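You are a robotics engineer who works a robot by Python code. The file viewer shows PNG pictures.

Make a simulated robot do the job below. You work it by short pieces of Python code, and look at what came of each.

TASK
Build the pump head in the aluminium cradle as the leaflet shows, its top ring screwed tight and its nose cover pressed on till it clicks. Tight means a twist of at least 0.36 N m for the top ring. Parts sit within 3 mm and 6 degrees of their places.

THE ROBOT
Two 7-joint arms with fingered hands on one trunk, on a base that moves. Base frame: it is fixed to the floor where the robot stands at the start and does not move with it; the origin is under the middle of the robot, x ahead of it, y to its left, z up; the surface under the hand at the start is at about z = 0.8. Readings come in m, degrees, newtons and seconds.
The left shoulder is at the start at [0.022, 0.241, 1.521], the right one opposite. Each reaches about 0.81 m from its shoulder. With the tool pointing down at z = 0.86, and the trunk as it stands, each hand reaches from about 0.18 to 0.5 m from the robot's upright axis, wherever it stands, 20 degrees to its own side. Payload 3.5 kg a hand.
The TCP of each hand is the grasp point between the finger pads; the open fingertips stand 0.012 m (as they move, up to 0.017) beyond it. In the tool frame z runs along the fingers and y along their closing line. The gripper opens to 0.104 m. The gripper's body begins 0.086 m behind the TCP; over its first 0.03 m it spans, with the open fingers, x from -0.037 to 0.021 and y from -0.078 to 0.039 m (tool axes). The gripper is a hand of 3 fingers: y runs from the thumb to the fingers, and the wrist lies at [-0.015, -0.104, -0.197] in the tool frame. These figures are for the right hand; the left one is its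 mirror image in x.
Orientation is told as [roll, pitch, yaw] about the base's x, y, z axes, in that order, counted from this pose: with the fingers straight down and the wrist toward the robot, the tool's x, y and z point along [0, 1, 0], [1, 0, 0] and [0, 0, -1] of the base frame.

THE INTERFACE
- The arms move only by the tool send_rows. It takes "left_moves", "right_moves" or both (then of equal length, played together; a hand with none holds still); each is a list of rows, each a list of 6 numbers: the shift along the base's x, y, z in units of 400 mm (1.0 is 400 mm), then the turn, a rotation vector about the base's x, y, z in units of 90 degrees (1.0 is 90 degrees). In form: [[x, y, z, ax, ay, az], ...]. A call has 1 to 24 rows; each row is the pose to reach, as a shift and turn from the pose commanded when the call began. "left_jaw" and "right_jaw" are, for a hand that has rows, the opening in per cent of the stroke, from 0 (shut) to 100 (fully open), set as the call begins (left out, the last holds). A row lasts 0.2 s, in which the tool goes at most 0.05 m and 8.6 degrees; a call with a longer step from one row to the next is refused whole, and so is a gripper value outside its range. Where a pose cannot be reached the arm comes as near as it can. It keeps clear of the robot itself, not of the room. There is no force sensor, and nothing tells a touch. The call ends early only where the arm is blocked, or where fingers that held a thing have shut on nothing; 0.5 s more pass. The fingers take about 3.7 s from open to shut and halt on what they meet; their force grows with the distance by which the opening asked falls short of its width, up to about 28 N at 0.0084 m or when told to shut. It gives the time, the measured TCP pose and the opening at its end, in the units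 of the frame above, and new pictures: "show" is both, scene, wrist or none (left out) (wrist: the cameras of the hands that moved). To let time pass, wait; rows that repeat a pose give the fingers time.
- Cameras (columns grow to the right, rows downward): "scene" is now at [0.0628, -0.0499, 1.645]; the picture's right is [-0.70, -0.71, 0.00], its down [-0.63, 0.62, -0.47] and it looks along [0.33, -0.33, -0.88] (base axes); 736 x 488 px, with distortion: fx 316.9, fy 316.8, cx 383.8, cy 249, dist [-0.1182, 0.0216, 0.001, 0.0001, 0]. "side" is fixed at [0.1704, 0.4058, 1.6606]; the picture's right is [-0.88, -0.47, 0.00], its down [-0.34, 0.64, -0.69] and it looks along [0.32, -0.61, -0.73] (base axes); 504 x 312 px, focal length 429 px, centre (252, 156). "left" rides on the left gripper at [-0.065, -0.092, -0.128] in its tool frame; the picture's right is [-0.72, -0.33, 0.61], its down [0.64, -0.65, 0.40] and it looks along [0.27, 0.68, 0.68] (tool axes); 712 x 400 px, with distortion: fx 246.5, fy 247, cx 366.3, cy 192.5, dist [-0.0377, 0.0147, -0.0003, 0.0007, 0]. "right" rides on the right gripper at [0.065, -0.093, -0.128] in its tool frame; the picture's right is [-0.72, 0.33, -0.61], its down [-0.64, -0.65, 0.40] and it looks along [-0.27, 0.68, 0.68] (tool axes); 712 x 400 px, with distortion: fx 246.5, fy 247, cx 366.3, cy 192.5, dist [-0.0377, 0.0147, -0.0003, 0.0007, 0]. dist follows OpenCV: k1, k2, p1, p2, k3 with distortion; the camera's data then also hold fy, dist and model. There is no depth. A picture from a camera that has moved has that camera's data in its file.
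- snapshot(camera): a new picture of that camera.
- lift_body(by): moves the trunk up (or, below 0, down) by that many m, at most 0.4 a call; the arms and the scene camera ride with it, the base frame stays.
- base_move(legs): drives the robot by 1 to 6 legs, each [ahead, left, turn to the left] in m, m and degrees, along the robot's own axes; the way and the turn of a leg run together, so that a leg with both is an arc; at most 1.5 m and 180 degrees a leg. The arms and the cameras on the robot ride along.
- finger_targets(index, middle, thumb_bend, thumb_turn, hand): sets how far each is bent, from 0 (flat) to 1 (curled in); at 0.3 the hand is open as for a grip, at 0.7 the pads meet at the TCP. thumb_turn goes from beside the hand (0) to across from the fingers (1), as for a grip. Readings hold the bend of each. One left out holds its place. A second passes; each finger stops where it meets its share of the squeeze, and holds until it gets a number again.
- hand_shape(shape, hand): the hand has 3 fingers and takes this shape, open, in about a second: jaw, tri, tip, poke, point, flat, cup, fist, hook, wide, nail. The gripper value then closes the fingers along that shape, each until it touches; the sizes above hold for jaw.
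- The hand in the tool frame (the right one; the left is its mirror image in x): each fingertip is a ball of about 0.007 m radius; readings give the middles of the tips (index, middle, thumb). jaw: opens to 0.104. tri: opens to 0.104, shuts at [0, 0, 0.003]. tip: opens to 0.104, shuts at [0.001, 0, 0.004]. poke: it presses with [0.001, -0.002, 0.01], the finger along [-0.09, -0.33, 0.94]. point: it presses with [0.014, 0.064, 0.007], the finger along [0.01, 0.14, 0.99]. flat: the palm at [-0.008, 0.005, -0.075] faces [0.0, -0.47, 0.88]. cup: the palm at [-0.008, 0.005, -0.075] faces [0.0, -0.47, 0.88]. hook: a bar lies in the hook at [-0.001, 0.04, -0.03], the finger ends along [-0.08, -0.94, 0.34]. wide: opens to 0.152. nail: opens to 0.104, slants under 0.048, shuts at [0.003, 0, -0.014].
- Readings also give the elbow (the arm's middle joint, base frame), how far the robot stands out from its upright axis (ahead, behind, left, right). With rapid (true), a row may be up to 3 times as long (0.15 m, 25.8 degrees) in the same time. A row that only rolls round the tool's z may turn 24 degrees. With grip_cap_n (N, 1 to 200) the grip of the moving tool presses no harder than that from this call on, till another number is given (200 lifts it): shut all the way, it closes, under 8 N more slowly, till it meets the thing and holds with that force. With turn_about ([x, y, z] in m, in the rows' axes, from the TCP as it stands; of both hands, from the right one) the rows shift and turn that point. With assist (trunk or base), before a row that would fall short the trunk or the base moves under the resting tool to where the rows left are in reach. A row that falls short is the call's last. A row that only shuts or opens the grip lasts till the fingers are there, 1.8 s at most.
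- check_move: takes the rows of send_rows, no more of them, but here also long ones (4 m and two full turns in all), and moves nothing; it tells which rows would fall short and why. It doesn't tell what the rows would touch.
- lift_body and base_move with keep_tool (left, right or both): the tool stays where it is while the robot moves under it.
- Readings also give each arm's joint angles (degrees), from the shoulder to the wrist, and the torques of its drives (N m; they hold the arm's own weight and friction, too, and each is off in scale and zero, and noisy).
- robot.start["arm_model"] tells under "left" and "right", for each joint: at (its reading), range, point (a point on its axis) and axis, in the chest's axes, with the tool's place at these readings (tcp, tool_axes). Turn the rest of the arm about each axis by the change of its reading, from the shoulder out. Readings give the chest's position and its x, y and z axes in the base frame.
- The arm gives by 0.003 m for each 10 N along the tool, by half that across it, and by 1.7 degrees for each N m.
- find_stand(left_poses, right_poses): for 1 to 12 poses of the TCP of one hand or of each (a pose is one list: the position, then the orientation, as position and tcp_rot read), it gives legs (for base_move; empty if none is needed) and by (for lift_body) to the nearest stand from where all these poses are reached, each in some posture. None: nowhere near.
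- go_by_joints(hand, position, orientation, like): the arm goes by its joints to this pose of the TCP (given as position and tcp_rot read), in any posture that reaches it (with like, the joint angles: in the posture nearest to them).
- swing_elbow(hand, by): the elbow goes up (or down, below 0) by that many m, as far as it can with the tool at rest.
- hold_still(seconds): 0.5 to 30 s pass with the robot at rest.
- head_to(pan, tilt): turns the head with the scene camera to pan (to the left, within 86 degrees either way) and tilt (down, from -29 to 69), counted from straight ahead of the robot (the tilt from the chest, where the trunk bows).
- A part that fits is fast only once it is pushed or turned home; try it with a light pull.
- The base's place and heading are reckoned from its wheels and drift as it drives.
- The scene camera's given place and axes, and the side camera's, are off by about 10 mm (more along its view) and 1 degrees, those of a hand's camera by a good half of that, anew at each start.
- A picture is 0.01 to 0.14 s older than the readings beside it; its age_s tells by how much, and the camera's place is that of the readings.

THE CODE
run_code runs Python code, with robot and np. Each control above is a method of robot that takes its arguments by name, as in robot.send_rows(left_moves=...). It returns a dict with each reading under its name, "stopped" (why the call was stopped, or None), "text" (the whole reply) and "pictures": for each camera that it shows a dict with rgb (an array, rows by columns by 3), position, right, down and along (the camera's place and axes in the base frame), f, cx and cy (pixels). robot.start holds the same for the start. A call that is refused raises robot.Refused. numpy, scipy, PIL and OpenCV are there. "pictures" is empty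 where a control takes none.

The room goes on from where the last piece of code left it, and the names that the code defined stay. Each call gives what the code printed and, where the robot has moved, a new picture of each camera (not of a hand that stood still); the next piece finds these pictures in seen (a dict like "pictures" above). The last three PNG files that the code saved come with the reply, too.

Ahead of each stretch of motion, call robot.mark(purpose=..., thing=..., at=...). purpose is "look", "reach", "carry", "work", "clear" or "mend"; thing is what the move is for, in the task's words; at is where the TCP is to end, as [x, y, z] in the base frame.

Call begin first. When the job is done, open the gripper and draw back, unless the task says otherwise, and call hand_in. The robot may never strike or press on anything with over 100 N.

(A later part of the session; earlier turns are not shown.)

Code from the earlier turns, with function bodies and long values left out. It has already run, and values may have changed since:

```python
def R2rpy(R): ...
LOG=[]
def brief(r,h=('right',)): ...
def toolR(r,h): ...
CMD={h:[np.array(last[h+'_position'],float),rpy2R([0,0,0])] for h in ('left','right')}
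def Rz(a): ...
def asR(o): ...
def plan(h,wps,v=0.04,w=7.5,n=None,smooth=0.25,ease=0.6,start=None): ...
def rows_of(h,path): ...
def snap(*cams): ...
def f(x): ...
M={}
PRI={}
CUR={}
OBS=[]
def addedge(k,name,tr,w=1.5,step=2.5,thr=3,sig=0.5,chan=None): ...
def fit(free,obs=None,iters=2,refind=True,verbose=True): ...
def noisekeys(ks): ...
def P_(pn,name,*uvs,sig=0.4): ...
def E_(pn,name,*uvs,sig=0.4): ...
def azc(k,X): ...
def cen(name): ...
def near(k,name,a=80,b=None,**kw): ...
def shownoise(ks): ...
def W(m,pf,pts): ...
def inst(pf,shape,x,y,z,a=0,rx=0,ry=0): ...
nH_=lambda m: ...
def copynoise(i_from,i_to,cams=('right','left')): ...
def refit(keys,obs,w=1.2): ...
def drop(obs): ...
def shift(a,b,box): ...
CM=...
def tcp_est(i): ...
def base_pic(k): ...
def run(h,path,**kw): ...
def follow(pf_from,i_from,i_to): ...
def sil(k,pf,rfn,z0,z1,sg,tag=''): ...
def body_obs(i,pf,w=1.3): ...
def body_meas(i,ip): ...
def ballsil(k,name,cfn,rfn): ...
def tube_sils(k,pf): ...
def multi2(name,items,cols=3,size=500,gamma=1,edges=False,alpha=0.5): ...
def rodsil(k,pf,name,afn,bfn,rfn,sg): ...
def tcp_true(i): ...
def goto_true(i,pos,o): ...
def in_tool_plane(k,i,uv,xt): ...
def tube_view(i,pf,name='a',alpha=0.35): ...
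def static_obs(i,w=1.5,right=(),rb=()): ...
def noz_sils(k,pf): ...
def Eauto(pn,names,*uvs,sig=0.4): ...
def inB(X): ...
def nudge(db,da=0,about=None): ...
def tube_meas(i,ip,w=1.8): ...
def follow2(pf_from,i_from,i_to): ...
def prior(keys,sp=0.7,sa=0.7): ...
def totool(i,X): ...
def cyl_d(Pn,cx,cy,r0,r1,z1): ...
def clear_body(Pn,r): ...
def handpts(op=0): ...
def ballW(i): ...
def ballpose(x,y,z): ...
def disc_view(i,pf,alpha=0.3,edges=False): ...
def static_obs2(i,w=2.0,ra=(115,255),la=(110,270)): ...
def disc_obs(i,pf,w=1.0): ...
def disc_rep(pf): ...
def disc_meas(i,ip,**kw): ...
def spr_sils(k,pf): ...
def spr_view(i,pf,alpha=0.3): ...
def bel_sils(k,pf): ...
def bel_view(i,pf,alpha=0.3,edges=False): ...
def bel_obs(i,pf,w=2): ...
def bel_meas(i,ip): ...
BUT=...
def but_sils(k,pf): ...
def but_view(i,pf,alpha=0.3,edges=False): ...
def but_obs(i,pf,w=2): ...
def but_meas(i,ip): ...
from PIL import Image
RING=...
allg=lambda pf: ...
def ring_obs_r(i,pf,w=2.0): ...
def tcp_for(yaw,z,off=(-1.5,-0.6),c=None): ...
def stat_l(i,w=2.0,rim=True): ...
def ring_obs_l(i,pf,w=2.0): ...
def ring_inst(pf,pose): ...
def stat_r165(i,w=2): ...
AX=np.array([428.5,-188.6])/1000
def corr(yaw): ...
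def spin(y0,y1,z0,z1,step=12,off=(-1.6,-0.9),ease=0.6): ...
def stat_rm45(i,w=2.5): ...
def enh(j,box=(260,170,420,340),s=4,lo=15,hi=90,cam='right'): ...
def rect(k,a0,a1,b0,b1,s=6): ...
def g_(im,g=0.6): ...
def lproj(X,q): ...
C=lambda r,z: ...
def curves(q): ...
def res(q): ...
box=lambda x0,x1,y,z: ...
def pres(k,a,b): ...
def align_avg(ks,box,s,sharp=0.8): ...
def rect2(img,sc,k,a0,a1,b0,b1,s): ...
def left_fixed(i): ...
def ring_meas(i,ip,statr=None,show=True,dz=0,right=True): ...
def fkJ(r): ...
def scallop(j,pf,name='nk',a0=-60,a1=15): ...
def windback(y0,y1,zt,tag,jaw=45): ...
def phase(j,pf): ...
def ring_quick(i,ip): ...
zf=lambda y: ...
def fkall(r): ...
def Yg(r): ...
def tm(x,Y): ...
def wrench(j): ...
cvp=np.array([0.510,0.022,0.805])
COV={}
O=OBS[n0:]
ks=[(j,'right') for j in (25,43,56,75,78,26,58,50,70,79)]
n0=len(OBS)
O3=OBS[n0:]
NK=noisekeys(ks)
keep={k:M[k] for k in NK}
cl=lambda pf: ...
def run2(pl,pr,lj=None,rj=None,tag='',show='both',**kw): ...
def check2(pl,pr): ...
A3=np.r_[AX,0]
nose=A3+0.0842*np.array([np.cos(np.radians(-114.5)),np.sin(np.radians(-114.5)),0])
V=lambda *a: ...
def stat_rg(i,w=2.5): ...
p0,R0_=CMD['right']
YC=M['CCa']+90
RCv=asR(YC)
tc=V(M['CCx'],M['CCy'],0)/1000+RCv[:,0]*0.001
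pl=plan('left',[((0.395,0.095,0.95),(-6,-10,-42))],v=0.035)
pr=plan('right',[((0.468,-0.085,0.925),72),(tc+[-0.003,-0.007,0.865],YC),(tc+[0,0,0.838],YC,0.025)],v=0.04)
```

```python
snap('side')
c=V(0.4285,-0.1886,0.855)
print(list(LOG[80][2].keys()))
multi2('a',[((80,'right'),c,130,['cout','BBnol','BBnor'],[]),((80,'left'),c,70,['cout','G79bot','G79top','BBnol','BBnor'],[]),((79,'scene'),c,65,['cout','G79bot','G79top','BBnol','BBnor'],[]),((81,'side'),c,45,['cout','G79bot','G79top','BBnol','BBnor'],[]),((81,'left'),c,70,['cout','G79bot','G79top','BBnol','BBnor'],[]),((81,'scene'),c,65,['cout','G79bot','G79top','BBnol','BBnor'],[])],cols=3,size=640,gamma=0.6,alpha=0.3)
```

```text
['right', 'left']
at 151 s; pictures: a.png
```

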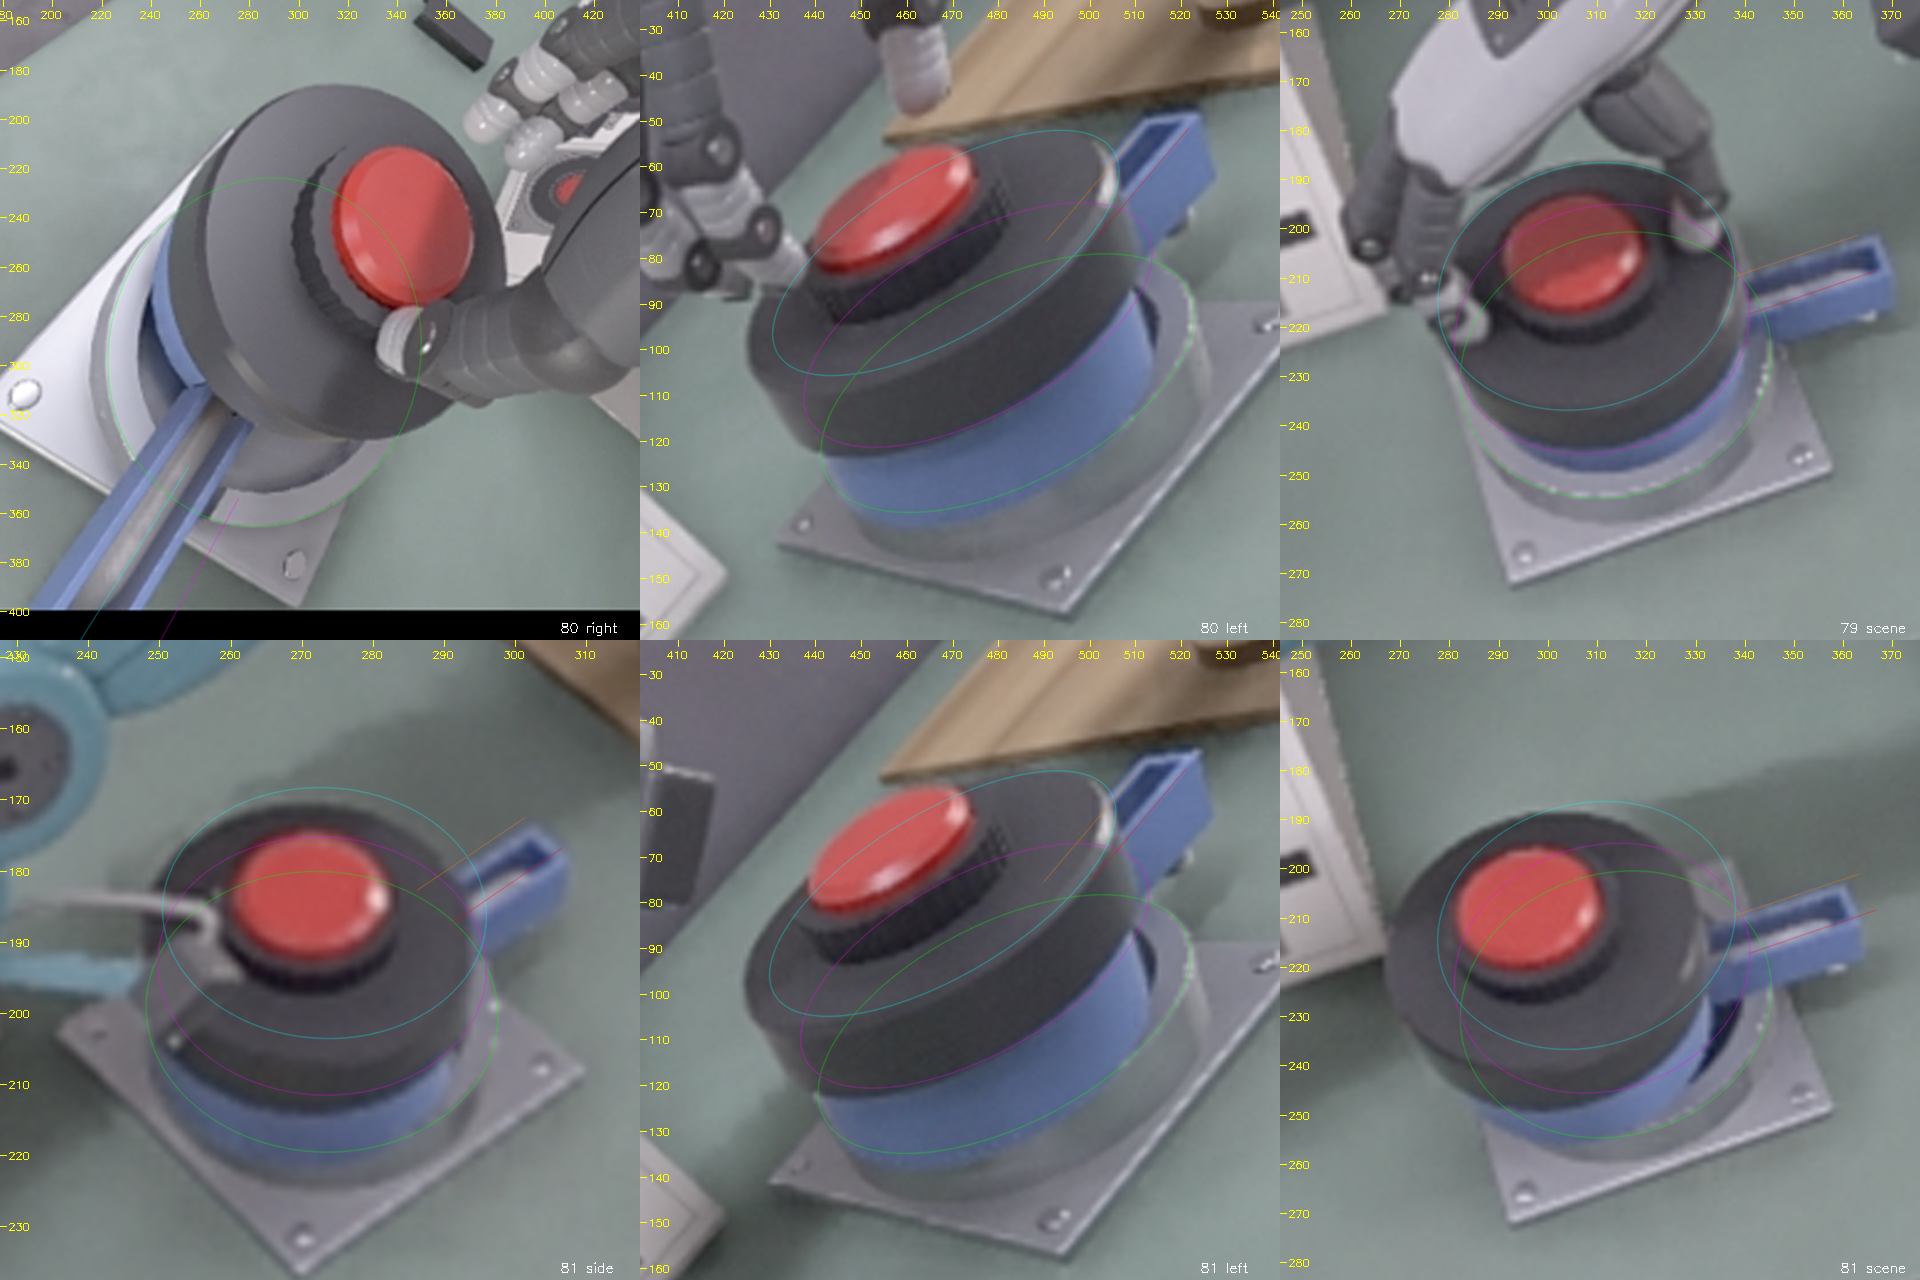

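```python
Image.fromarray(np.vstack([np.hstack([enh(j,(440,75,540,160),6,10,200,'left') for j in (70,78,79)]),np.hstack([enh(j,(315,255,385,315),8.57,10,200)[:510,:600] for j in (73,78,79)])])).save('a.png')
Image.fromarray(np.hstack([enh(j,(355,155,435,235),6,10,220) for j in (73,78,79,80)])).save('b.png')
print(LOG[80][1]['text'])
```

```text
time_s: 148.6
left_position: [0.3947, 0.0973, 0.9493]
left_tcp_rot: [-6.0, -10.1, -41.8]
left_grip_width: 0.1037
left_shape: jaw
left_bend: [0.3, 0.3, 0.3, 0.97]
left_fingertips: [[-0.0062, 0.058, 0.0028], [0.0115, 0.0595, 0.0047], [-0.0003, -0.059, 0.0018]]
left_joint angles: [78.6, 56.9, -97.4, 132.9, 34.8, -42.5, 55.2]
left_joint torques: [8.78, 1.17, 7.33, 2.85, -0.27, 0.37, 0.08]
left_elbow: [0.2351, 0.479, 1.1797]
right_position: [0.4328, -0.1712, 0.9295]
right_tcp_rot: [-0.1, -0.2, 68.8]
right_grip_width: 0.0641
right_shape: wide
right_bend: [0.45, 0.45, 0.46, 0.99]
right_fingertips: [[0.0065, 0.0392, 0.003], [-0.0113, 0.0408, 0.0036], [-0.0004, -0.0401, 0.0028]]
right_joint angles: [96.8, 56.1, -113.0, 112.2, 93.9, -33.3, -19.4]
right_joint torques: [7.59, 1.29, 6.71, 0.81, 0.17, 0.55, -0.22]
right_elbow: [0.25, -0.474, 1.2297]
left joints allow a turn about the tool's z of: [20.0, -120.0]
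right joints allow a turn about the tool's z of: [0.0, -170.0]
trunk travel left (down, up): [-0.334, 0.42]
robot x, y, heading: [-0.0013, 0.0015, -0.1]
stands out: [0.478, 0.24, 0.541, 0.548]
chest position: [0.0366, 0.0004, 1.2398]
chest axes: [[0.9948, 0.0, -0.1019], [0.0001, 1.0, 0.0001], [0.1019, -0.0001, 0.9948]]
head pan, tilt: [-44.5, 62.1]
at 151 s; pictures: a.png, b.png
```

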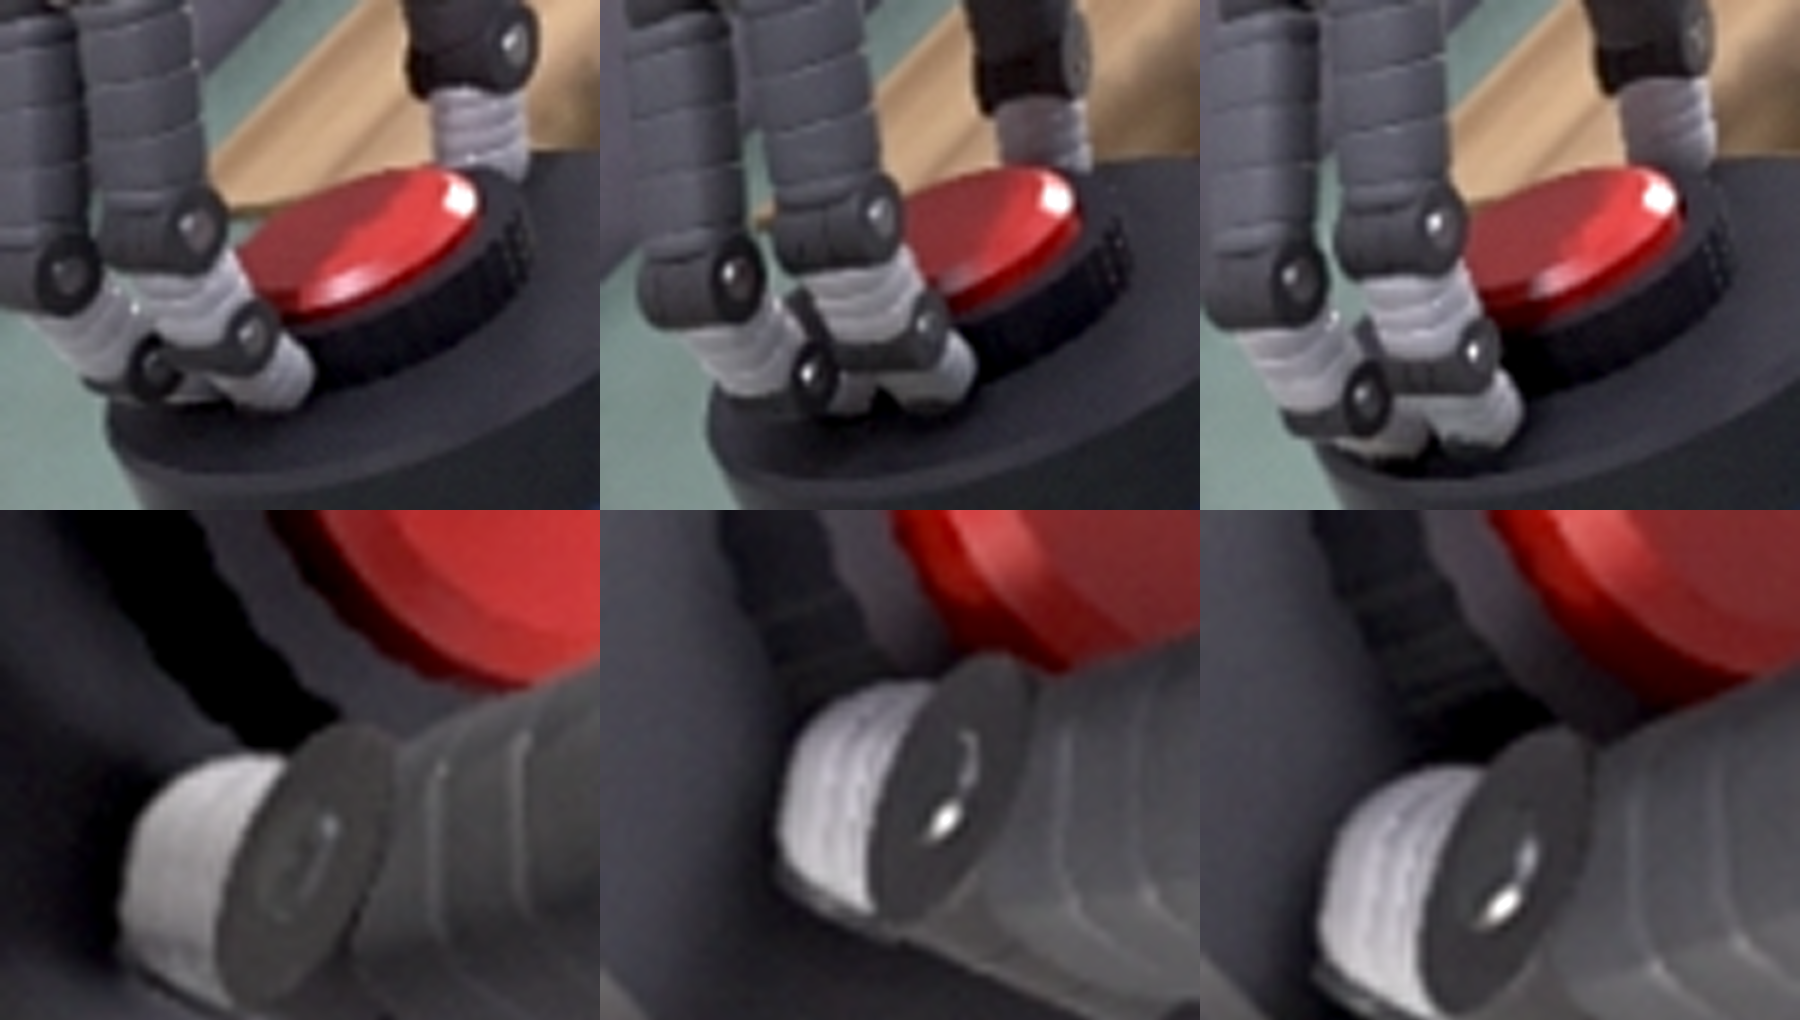

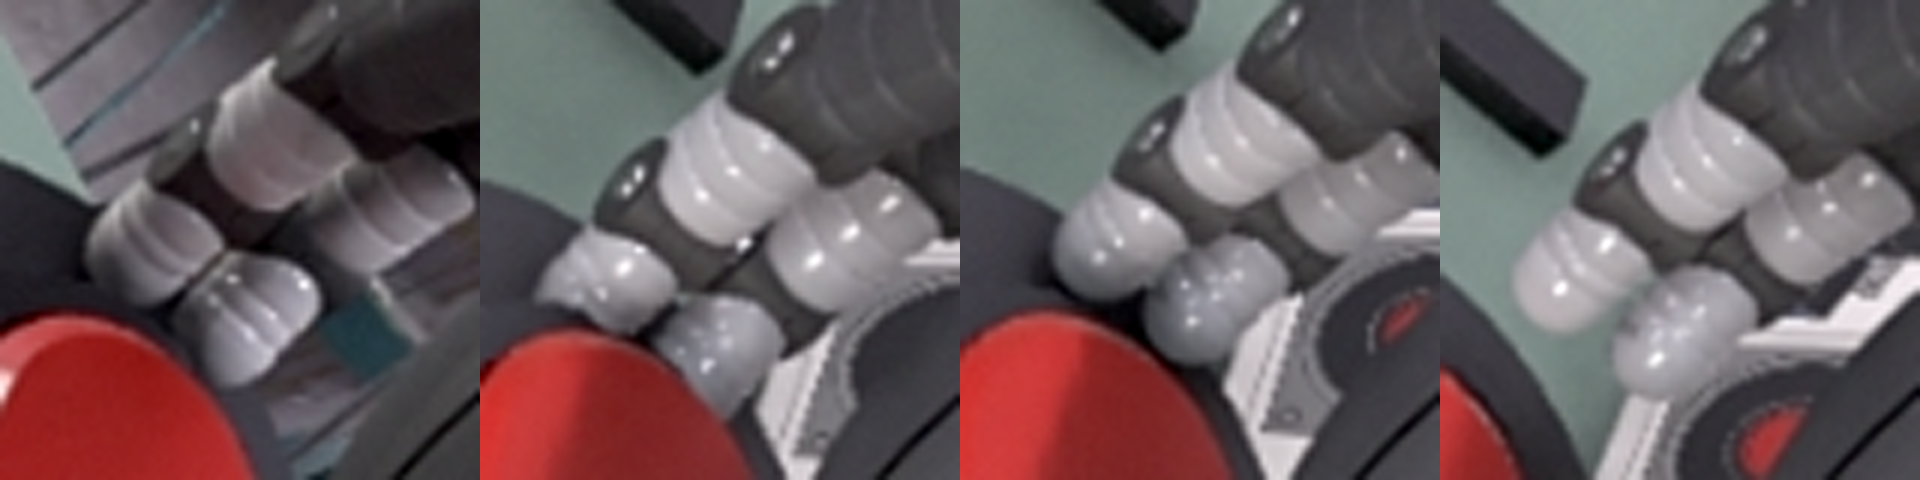

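```python
BOD={'bot':('c',lambda m:(0,0,0,m['bro'])),'nol':('l',lambda m:[(58,m['nW'],22.8),(m['nL'],m['nW'],22.8)]),'nor':('l',lambda m:[(58,-m['nW'],22.8),(m['nL'],-m['nW'],22.8)]),
     'nil':('l',lambda m:[(58,m['nWi'],22.8),(m['nLi'],m['nWi'],22.8)]),'nir':('l',lambda m:[(58,-m['nWi'],22.8),(m['nLi'],-m['nWi'],22.8)]),
     'nbl':('l',lambda m:[(62,m['nW'],0),(m['nL'],m['nW'],0)]),'nbr':('l',lambda m:[(62,-m['nW'],0),(m['nL'],-m['nW'],0)]),
     'net':('l',lambda m:[(m['nL'],-m['nW'],22.8),(m['nL'],m['nW'],22.8)]),'neb':('l',lambda m:[(m['nL'],-m['nW'],0),(m['nL'],m['nW'],0)]),
     'nei':('l',lambda m:[(m['nLi'],-m['nWi'],22.8),(m['nLi'],m['nWi'],22.8)]),
     'nvl':('l',lambda m:[(m['nL'],m['nW'],0),(m['nL'],m['nW'],22.8)]),'nvr':('l',lambda m:[(m['nL'],-m['nW'],0),(m['nL'],-m['nW'],22.8)])}
M['ZR']=35.0
PUMP={('b'+n):v for n,v in BOD.items()}
for n,(kd,fn) in RING.items(): PUMP[n]=('c',lambda m,fn=fn:(0,0,fn(m)[2]+m['ZR'],fn(m)[3]))
def nearA(k,pf,n,a,b=None,**kw): z=azc(k,cen(pf+n))+180-M[pf+'a']; return addedge(k,pf+n,(z-a,z+(a if b is None else b)),**kw)
def farA(k,pf,n,a,b=None,**kw): z=azc(k,cen(pf+n))-M[pf+'a']; return addedge(k,pf+n,(z-a,z+(a if b is None else b)),**kw)
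KP=inst('P80',PUMP,433.5,-172.5,830.4,-115)
PV=lambda pf:[pf+n for n in('bot','top','co','bbot','bnol','bnor','bnet','bnbr','bnbl','bnvr','bnvl','bneb')]
SCR=['snl','snr','sfl','sfr']
multi2('a',[((80,'right'),(285,290),115,PV('P80')+['cout','cin'],SCR),((81,'left'),(487,100),68,PV('P80')+['cout'],SCR)],cols=2,size=920,gamma=0.6,alpha=0.35)
```

```text
Traceback (most recent call last):
  File "code131", line 16, in <module>
    multi2('a',[((80,'right'),(285,290),115,PV('P80')+['cout','cin'],SCR),((81,'left'),(487,100),68,PV('P80')+['cout'],SCR)],cols=2,size=920,gamma=0.6,alpha=0.35)
    ~~~~~~^^^^^^^^^^^^^^^^^^^^^^^^^^^^^^^^^^^^^^^^^^^^^^^^^^^^^^^^^^^^^^^^^^^^^^^^^^^^^^^^^^^^^^^^^^^^^^^^^^^^^^^^^^^^^^^^^^^^^^^^^^^^^^^^^^^^^^^^^^^^^^^^^^^^^^^^
  File "code34", line 24, in multi2
    im=view(p,b,s,[cv(c)[0] if isinstance(c,str) else c for c in cs],[pv(c)[0] if isinstance(c,str) else c for c in ps],gamma=gamma,uvpts=uv,alpha=alpha); o=np.zeros((size,size,3),np.uint8); hh,ww=min(size,im.shape[0]),min(size,im.shape[1]); o[:hh,:ww]=im[:hh,:ww]
                                                                      ~~^^^
  File "code14", line 4, in pv
    def pv(*ns): return [CUR[n](M)[0] for n in ns]
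                         ~~~~~~^^^
  File "code13", line 35, in <lambda>
    CUR['s'+n]=lambda m,t=None,a=a,b=b: cl(m,[[a*m['cs'],b*m['cs'],m['csz']]])
                                        ~~^^^^^^^^^^^^^^^^^^^^^^^^^^^^^^^^^^^^
TypeError: <lambda>() takes 1 positional argument but 2 were given
at 151 s; pictures: none, as the robot has not moved
```

```python
covl=lambda pf:[pf+n for n,(kd,_) in COV.items() if kd=='l']
def cl(m,P): return (np.atleast_2d(np.array(P,float))@Rz(m['ca']).T+[m['cx'],m['cy'],0])/1000
print({n:inB(CUR[n](M))[0].round(2).tolist() for n in SCR})
multi2('a',[((80,'right'),(285,290),115,PV('P80')+['cout','cin'],SCR),((81,'left'),(487,100),68,PV('P80')+['cout'],SCR)],cols=2,size=920,gamma=0.6,alpha=0.35)
```

```text
{'snl': [-54.84, -55.24, -12.36], 'snr': [55.13, -55.93, -12.36], 'sfl': [-54.15, 54.73, -12.36], 'sfr': [55.82, 54.04, -12.36]}
at 151 s; pictures: a.png
```

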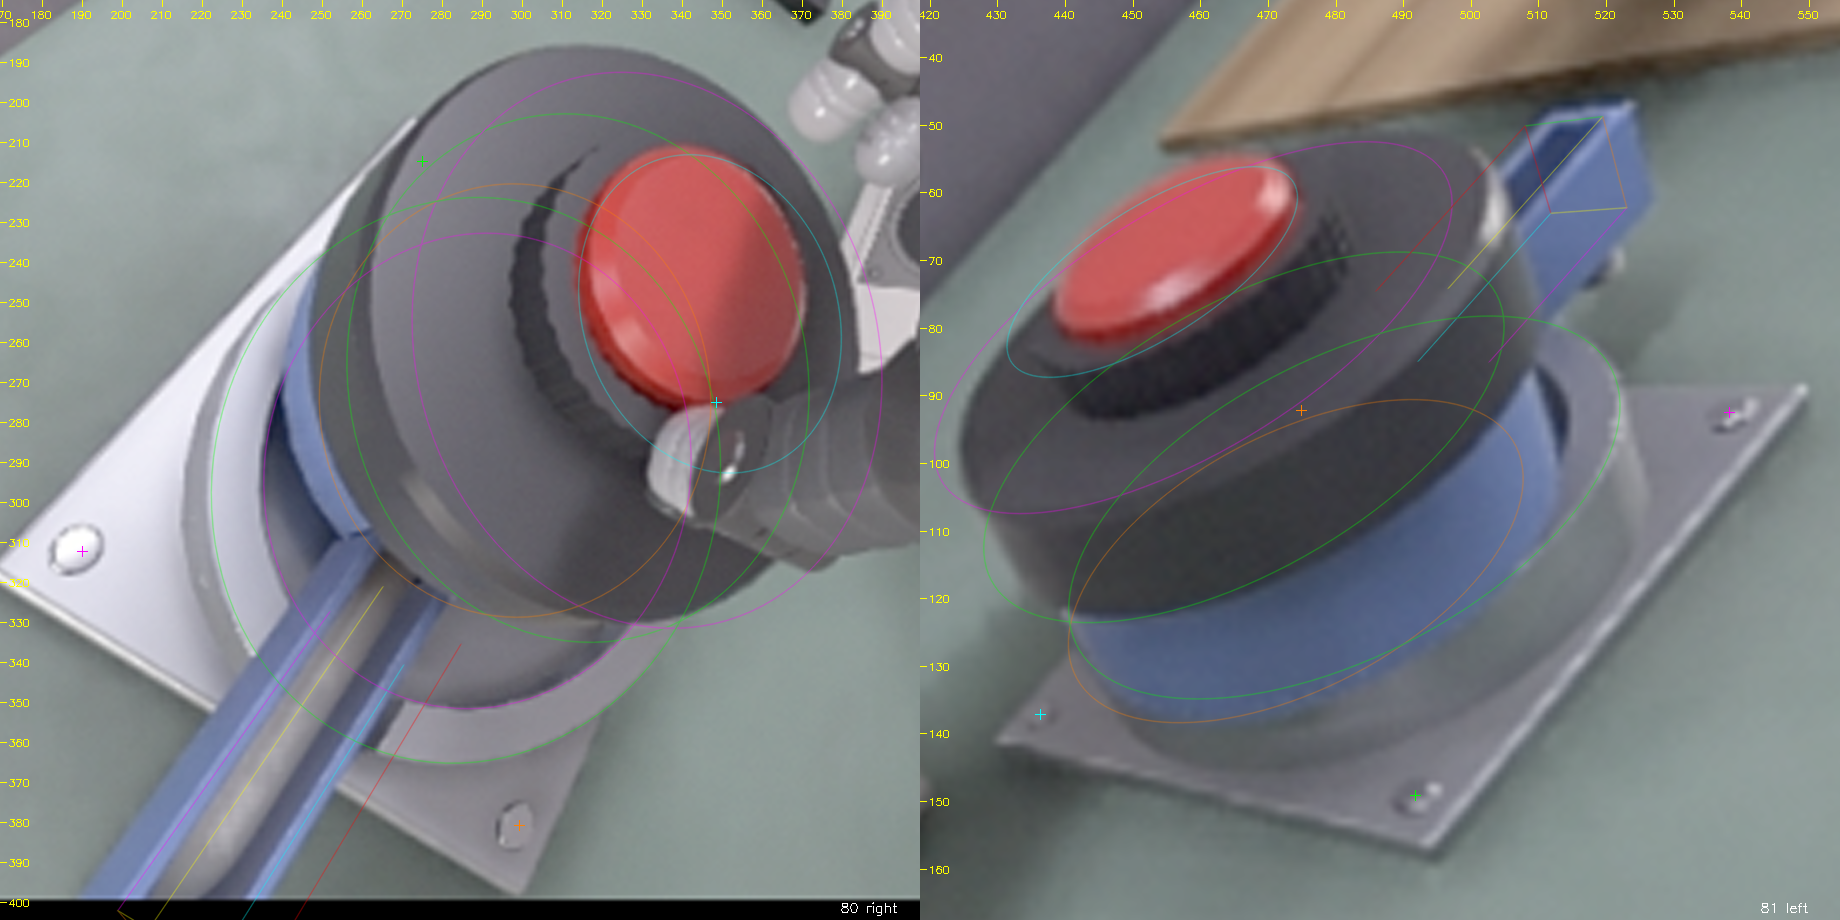

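```python
kr,kl=(80,'right'),(81,'left'); NK=noisekeys([kr,kl]); n0=len(OBS)
P_('a','snr',(76,549),(1731,414)); P_('a','sfr',(515,826)); P_('a','snl',(1417,800)); P_('a','sfl',(1041,716))
near(kr,'cout',80,-5,w=2.5); near(kr,'cin',-55,120,w=2.5); near(kr,'cout',-55,120,w=2.5); near(kr,'cin',50,5,w=2.5)
O=OBS[n0:]; refit(NK,O); shownoise([kr,kl])
n0=len(OBS); pf='P80'
E_('a',pf+'nk',(510,290),(530,370),(575,425),(530,205),(1120,420),(1220,385),(1300,325),sig=0.6)
E_('a',pf+'bot',(307,340),(330,460),(400,565),(1130,615),(1300,560),(1450,455),sig=0.6)
E_('a',pf+'sk',(580,44),(760,130),(850,300),(660,623),sig=0.6)
E_('a',pf+'bbot',(1190,718),(1350,668),(1500,570),(283,420),(320,510),sig=0.6)
E_('a',pf+'bnir',(1560,180),(200,815),(350,600),sig=0.6); E_('a',pf+'bnbr',(1600,255),(200,735),sig=0.6)
O1=OBS[n0:]; fit(KP,O1,iters=4)
n0=len(OBS)
nearA(kr,pf,'bot',50,20,w=2); nearA(kr,pf,'nk',70,40,w=2); nearA(kr,pf,'co',70,40,w=2); farA(kr,pf,'sk',20,110,w=2); nearA(kr,pf,'top',60,10,w=1.5)
for n in('bnir','bnil','bnbr'): addedge(kr,pf+n,(0.05,0.8),w=2)
nearA(kl,pf,'bot',70,70,w=2); nearA(kl,pf,'nk',60,60,w=2); nearA(kl,pf,'bbot',70,70,w=2); farA(kl,pf,'top',80,-35,w=2)
for sg_ in(1,-1): addedge(kl,sil(kl,pf,lambda m:m['Gr'],38,56,sg_),(0,1),w=2,step=1.5)
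for n in('bnir','bnbr','bnvr','bnet'): addedge(kl,pf+n,(0.5,0.9) if n in('bnir','bnbr') else (0.1,0.9),w=2,step=1.5)
O2=OBS[n0:]; refit(KP,O2); fit(KP+NK,O+O2)
print(inB(W(M,pf,[[0,0,0],[-49.8,0,0],[49.8,0,0],[0,49.8,0],[0,-49.8,0],[75,0,0],[110.9,0,0],[0,0,62.8]])))
multi2('a',[((80,'right'),(285,290),115,PV('P80')+['cout','cin'],SCR),((81,'left'),(487,100),68,PV('P80')+['cout'],SCR)],cols=2,size=920,gamma=0.6,alpha=0.3)
multi2('b',[((81,'scene'),c,60,PV('P80')+['cout','cin'],SCR),((81,'side'),c,45,PV('P80')+['cout'],SCR)],cols=2,size=700,gamma=0.6,alpha=0.3)
```

```text
(80, 'right') [ 0.34  0.25  0.46 -0.02 -0.04  0.06]
(81, 'left') [-0.08 -0.24  0.06 -0.03  0.02  0.02]
P80x=425.45(0.46) P80y=-171.08(0.58) P80z=832.85(0.39) P80a=-113.92(0.41) P80rx=-0.28(0.54) P80ry=0.67(0.47)
80ri:P80nk n4 -0.01/0.44 | 81le:P80nk n3 -0.21/0.21 | 80ri:P80bot n3 -0.00/0.08 | 81le:P80bot n3 0.79/0.79 | 80ri:P80sk n4 0.03/0.04 | 81le:P80bbot n3 1.47/1.47 | 80ri:P80bbot n2 0.04/0.34 | 81le:P80bnir n1 -1.55/1.55 | 80ri:P80bnir n2 0.17/0.46 | 81le:P80bnbr n1 -0.33/0.33 | 80ri:P80bnbr n1 0.28/0.28
P80x=426.37(0.14) P80y=-170.43(0.17) P80z=832.61(0.27) P80a=-114.27(0.11) P80rx=0.13(0.11) P80ry=-0.24(0.12)
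80ri:cout n30 0.12/0.21 | 80ri:cin n24 -0.00/0.10 | 80ri:cout n32 -0.00/0.10 | 80ri:cin n21 -0.10/0.10 | 80ri:P80bot n37 -0.00/0.10 | 80ri:P80nk n28 -0.01/0.25 | 80ri:P80co n32 -0.09/0.22 | 80ri:P80sk n53 -0.09/0.20 | 80ri:P80top n40 0.09/0.10 | 80ri:P80bnir n29 -0.10/0.20 | 80ri:P80bnil n29 -0.00/0.11 | 80ri:P80bnbr n28 -0.09/0.10 | 81le:P80bot n37 -0.10/0.10 | 81le:P80nk n19 0.10/0.10 | 81le:P80bbot n31 -0.10/0.20 | 81le:P80top n7 0.29/0.59 | 81le:P80silleft1 n2 0.59/0.59 | 81le:P80silleft-1 n8 -0.65/0.65 | 81le:P80bnir n9 0.31/0.31 | 81le:P80bnbr n9 -0.29/0.29 | 81le:P80bnvr n8 0.25/0.25 | 81le:P80bnet n7 -0.41/0.41
[[-15.6644  -9.3833  12.9307]
 [-65.4401  -7.839   13.1169]
 [ 34.1113 -10.9275  12.7445]
 [-14.1196  40.3926  13.0711]
 [-17.2092 -59.1591  12.7902]
 [ 59.299  -11.709   12.6502]
 [ 95.1815 -12.8223  12.516 ]
 [-15.4352  -9.5676  75.73  ]]
at 151 s; pictures: a.png, b.png
```

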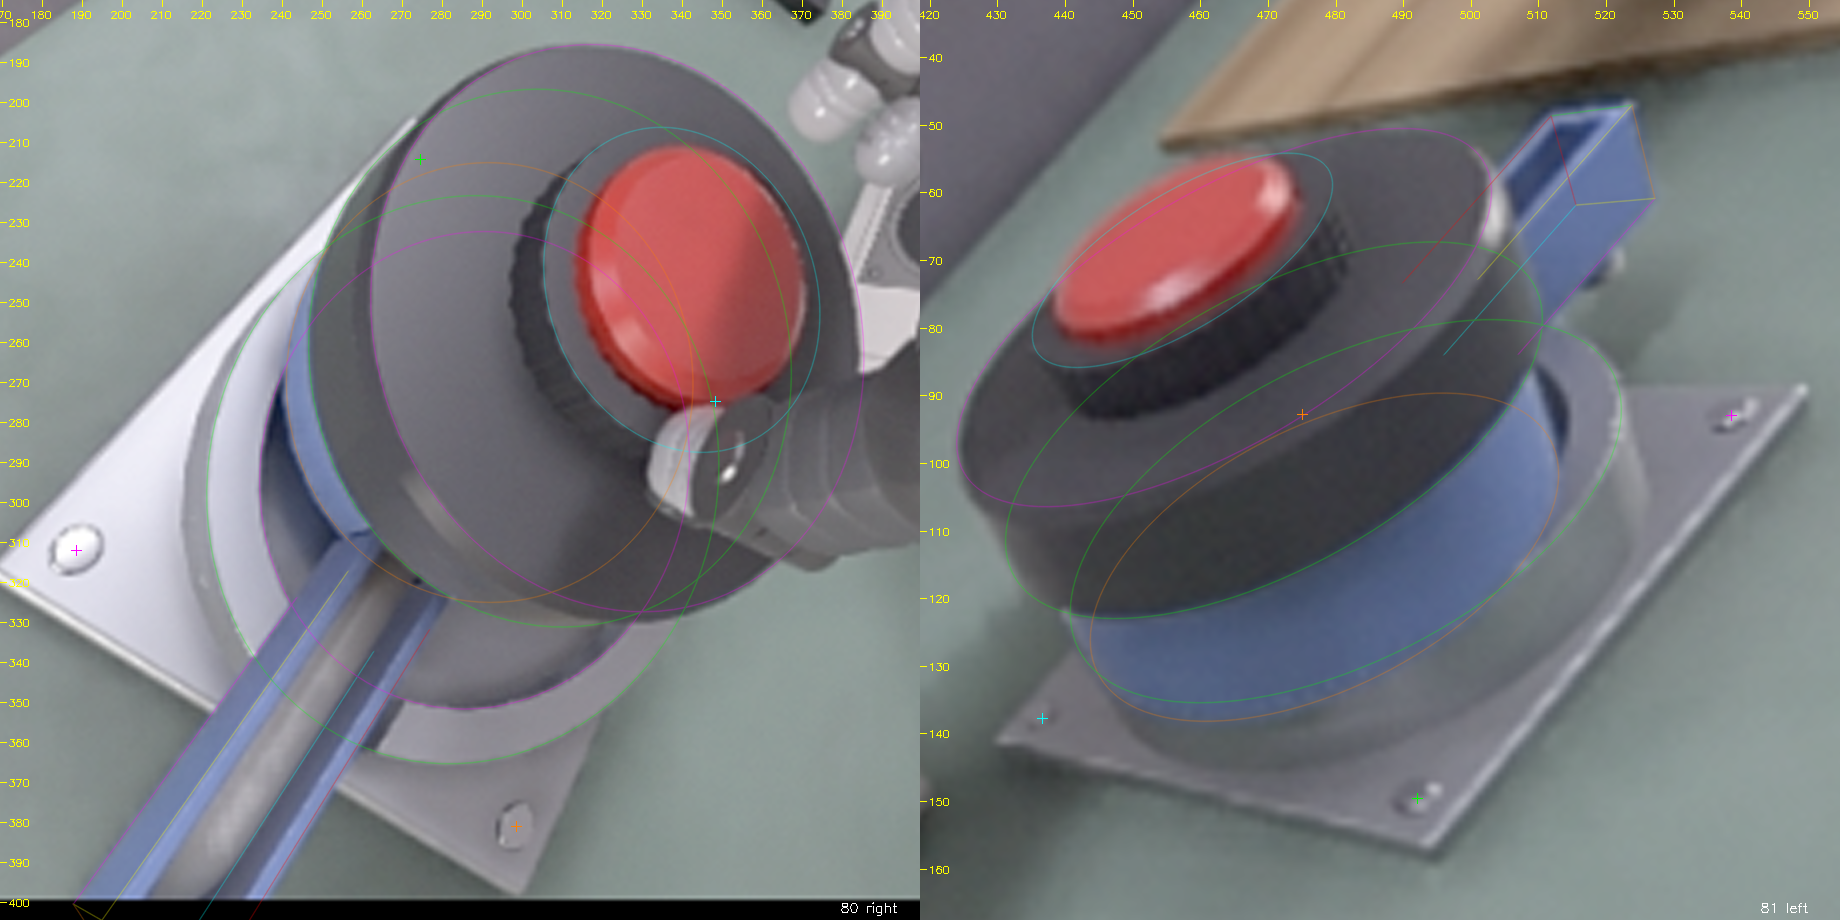

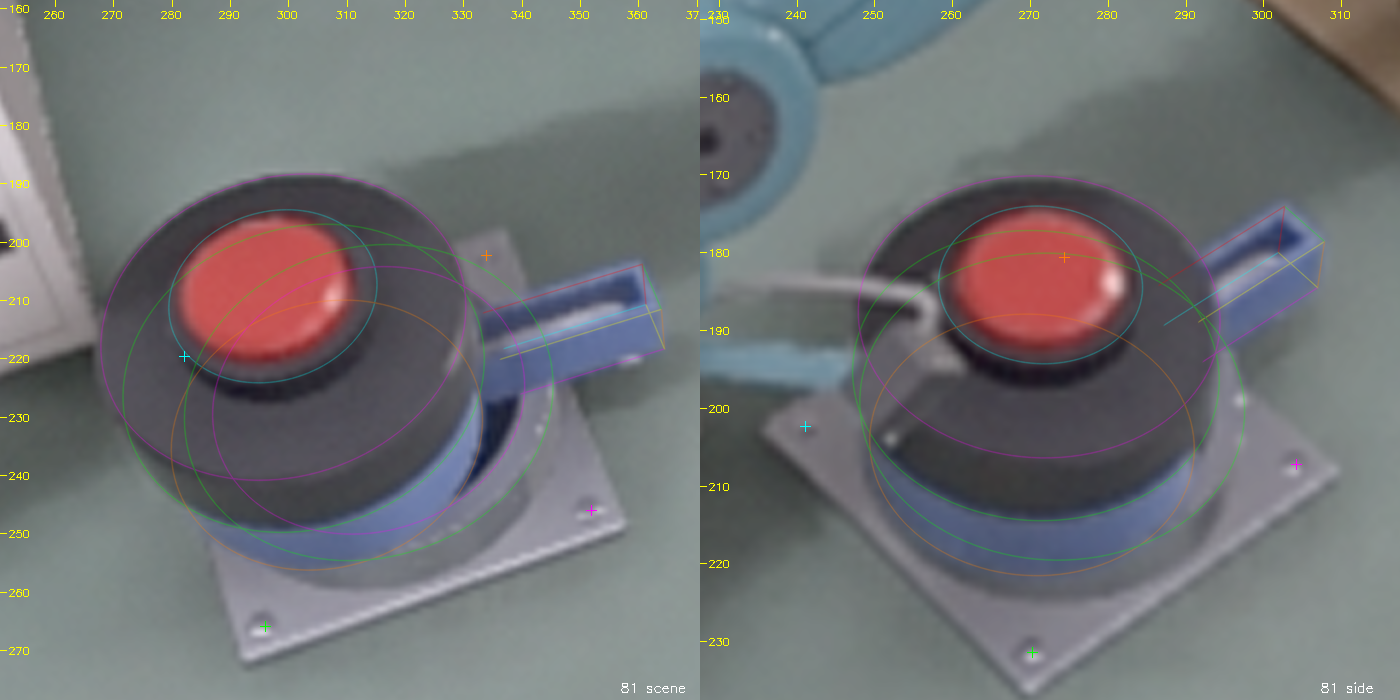

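```python
F2=rect((81,'right'),108,210,4,92,s=12); Image.fromarray(g_(F2,0.6)).save('a.png')
print({n:np.round(fn(M),2).tolist() for n,(kd,fn) in BUT.items()})
```

```text
{'t0': [0.0, 0.0, 26.77, 20.13], 't1': [0.0, 0.0, 23.92, 22.9], 'ft': [0.0, 0.0, 2.41, 29.17], 'fb': [0.0, 0.0, 0.0, 29.17], 'nk': [0.0, 0.0, 2.41, 22.9]}
at 151 s; pictures: a.png
```

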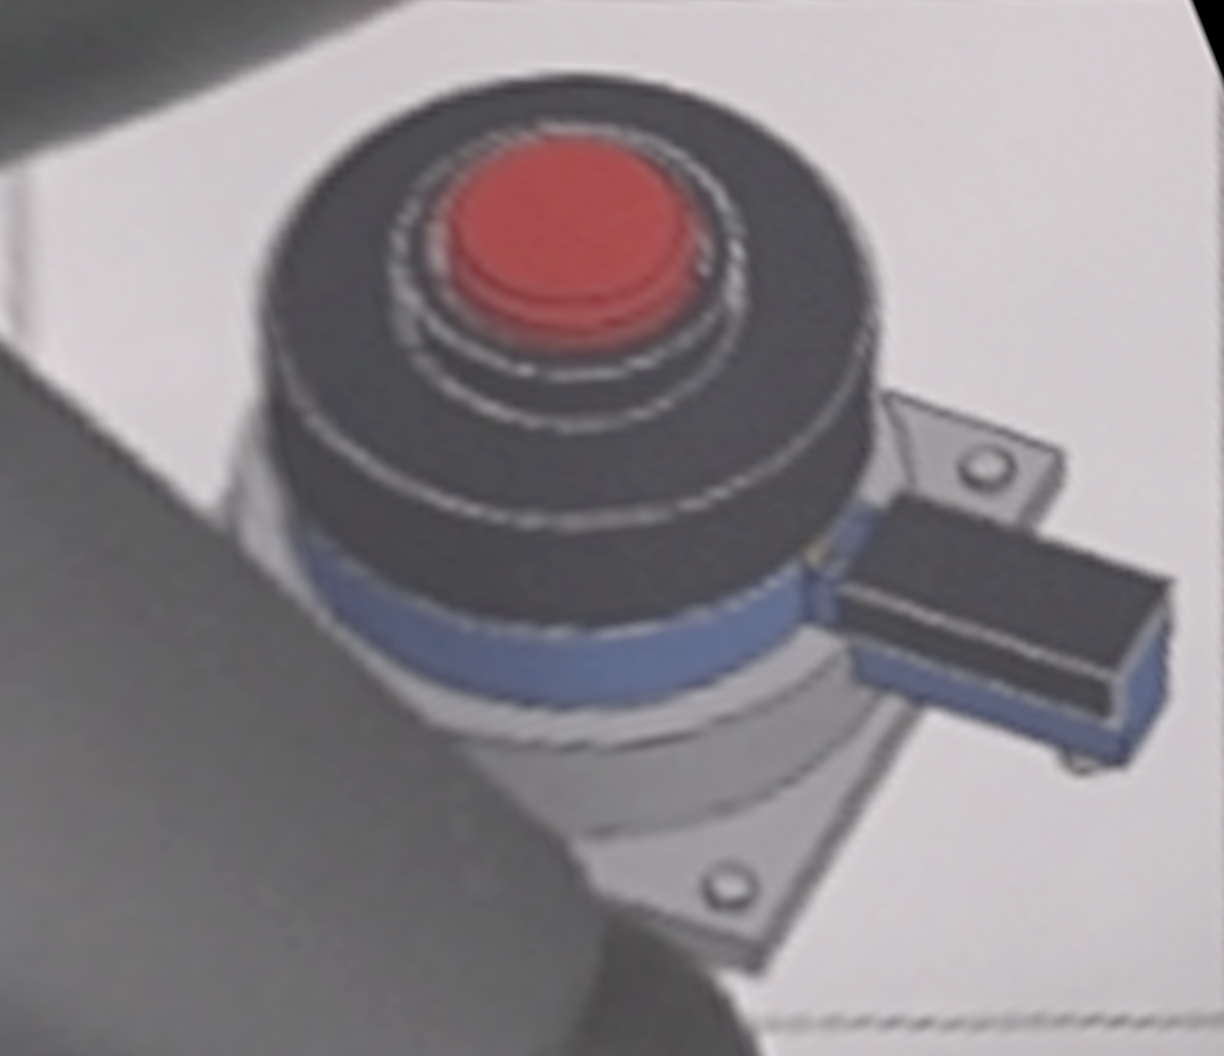

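```python
i=81; kr,kl=(i,'right'),(i,'left'); NK=noisekeys([kr]); n0=len(OBS)
for n,tr in(('tp',(0.05,0.9)),('bm',(0.05,0.4)),('um',(0.1,0.6)),('vmp',(0.1,0.9)),('wmm',(0.1,0.9)),('tm',(0.05,0.4))): addedge(kr,'CC'+n,tr,w=2,step=1.5)
O=OBS[n0:]; refit(NK,O); shownoise([kr]); print(totool(i,W(M,'CC',[[0,0,0],[-26.7,0,0],[26.7,0,0]])))
multi2('a',[(kr,(345,240),55,covl('CC'),[]),(kl,(385,215),45,covl('CC'),[])],cols=2,size=800,gamma=0.6,alpha=0.3,edges=True)
```

```text
(81, 'right') [ 0.4  -0.35 -0.88 -0.09 -0.07  0.05]
[[ -0.5026   0.8613  40.1901]
 [ 26.1974   0.8539  40.1828]
 [-27.2026   0.8687  40.1974]]
at 151 s; pictures: a.png
```

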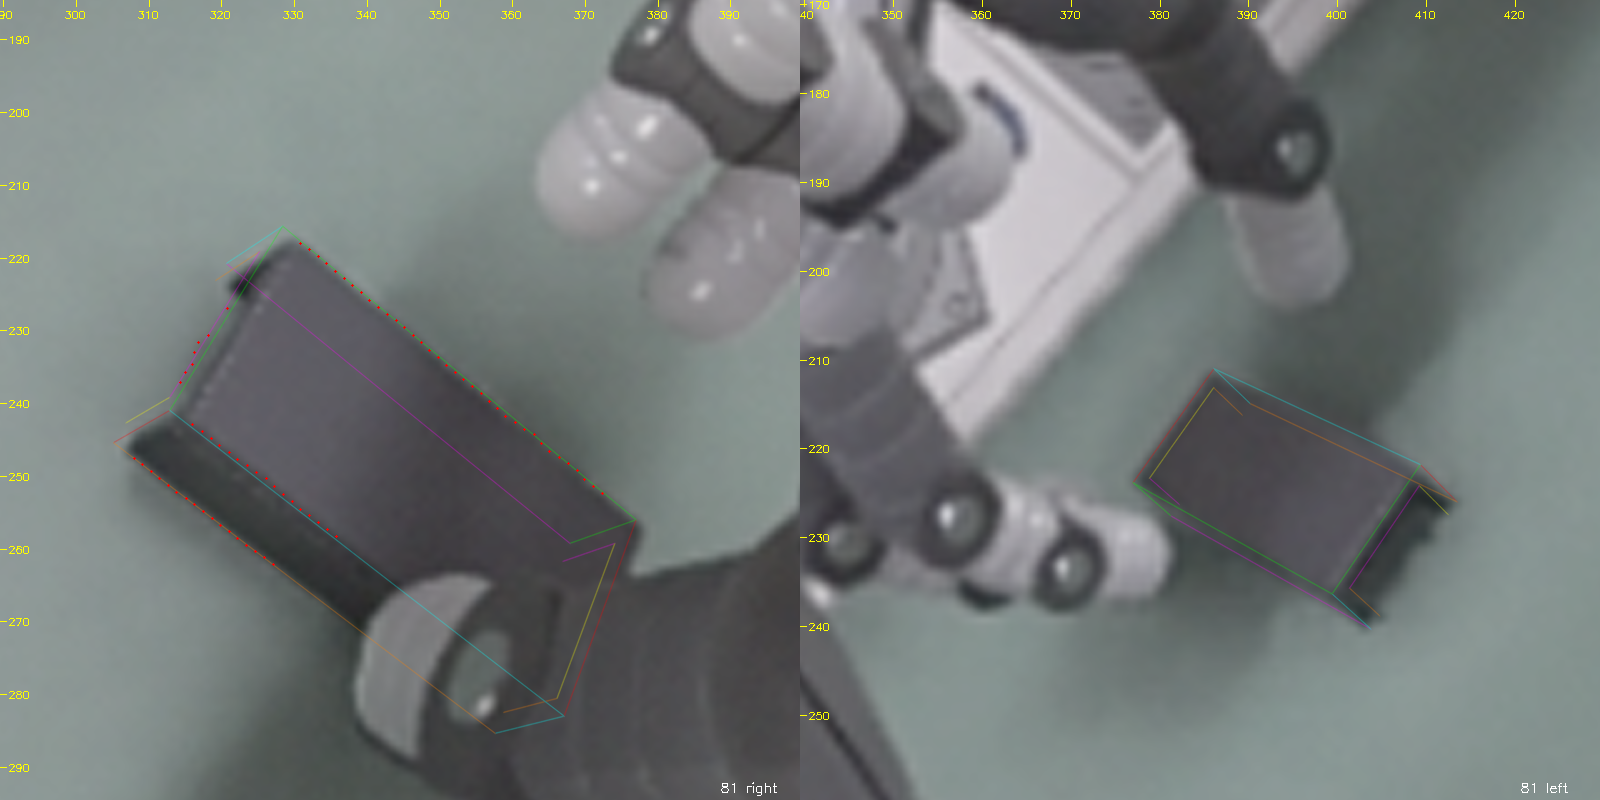

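```python
for o in O: OBS[:]=[q for q in OBS if q is not o]
for kk in NK: M[kk]=0
n0=len(OBS); P_('a','CCTmp',(293,241)); P_('a','CCTmm',(187,422)); P_('a','CCBmm',(121,450)); P_('a','CCTpp',(644,527))
O=OBS[n0:]; fit(['CCx','CCy','CCa'],O)
n0=len(OBS)
for n,tr in(('tp',(0.05,0.9)),('bm',(0.05,0.55)),('um',(0.1,0.6)),('vmp',(0.1,0.9)),('wmm',(0.1,0.9)),('tm',(0.05,0.4)),('ep',(0.75,0.95))): addedge(kr,'CC'+n,tr,w=1.5,step=1.2)
O2=OBS[n0:]; PRI['CCz']=(800.1,0.7); refit(['CCx','CCy','CCz','CCa'],O+O2); fit(['CCx','CCy','CCz','CCa'],O+O2)
print(totool(i,W(M,'CC',[[0,0,0],[-26.7,0,0],[26.7,0,0]])))
multi2('a',[(kr,(345,240),55,covl('CC'),[]),(kl,(385,215),45,covl('CC'),[])],cols=2,size=800,gamma=0.6,alpha=0.3,edges=True)
```

```text
CCx=512.85(0.22) CCy=14.15(0.22) CCa=-15.15(0.38)

CCx=513.71(0.19) CCy=14.93(0.18) CCz=798.39(0.34) CCa=-15.50(0.19)
81ri:CCtp n45 -0.10/0.11 | 81ri:CCbm n29 -0.10/0.10 | 81ri:CCum n3 0.30/0.30 | 81ri:CCvmp n7 -0.10/0.10 | 81ri:CCwmm n5 -0.30/0.30 | 81ri:CCtm n21 0.40/0.40 | 81ri:CCep n5 0.10/0.10
[[ -2.1958   1.0255  40.5126]
 [ 24.5039   1.1283  40.5283]
 [-28.8956   0.9227  40.4969]]
at 151 s; pictures: a.png
```

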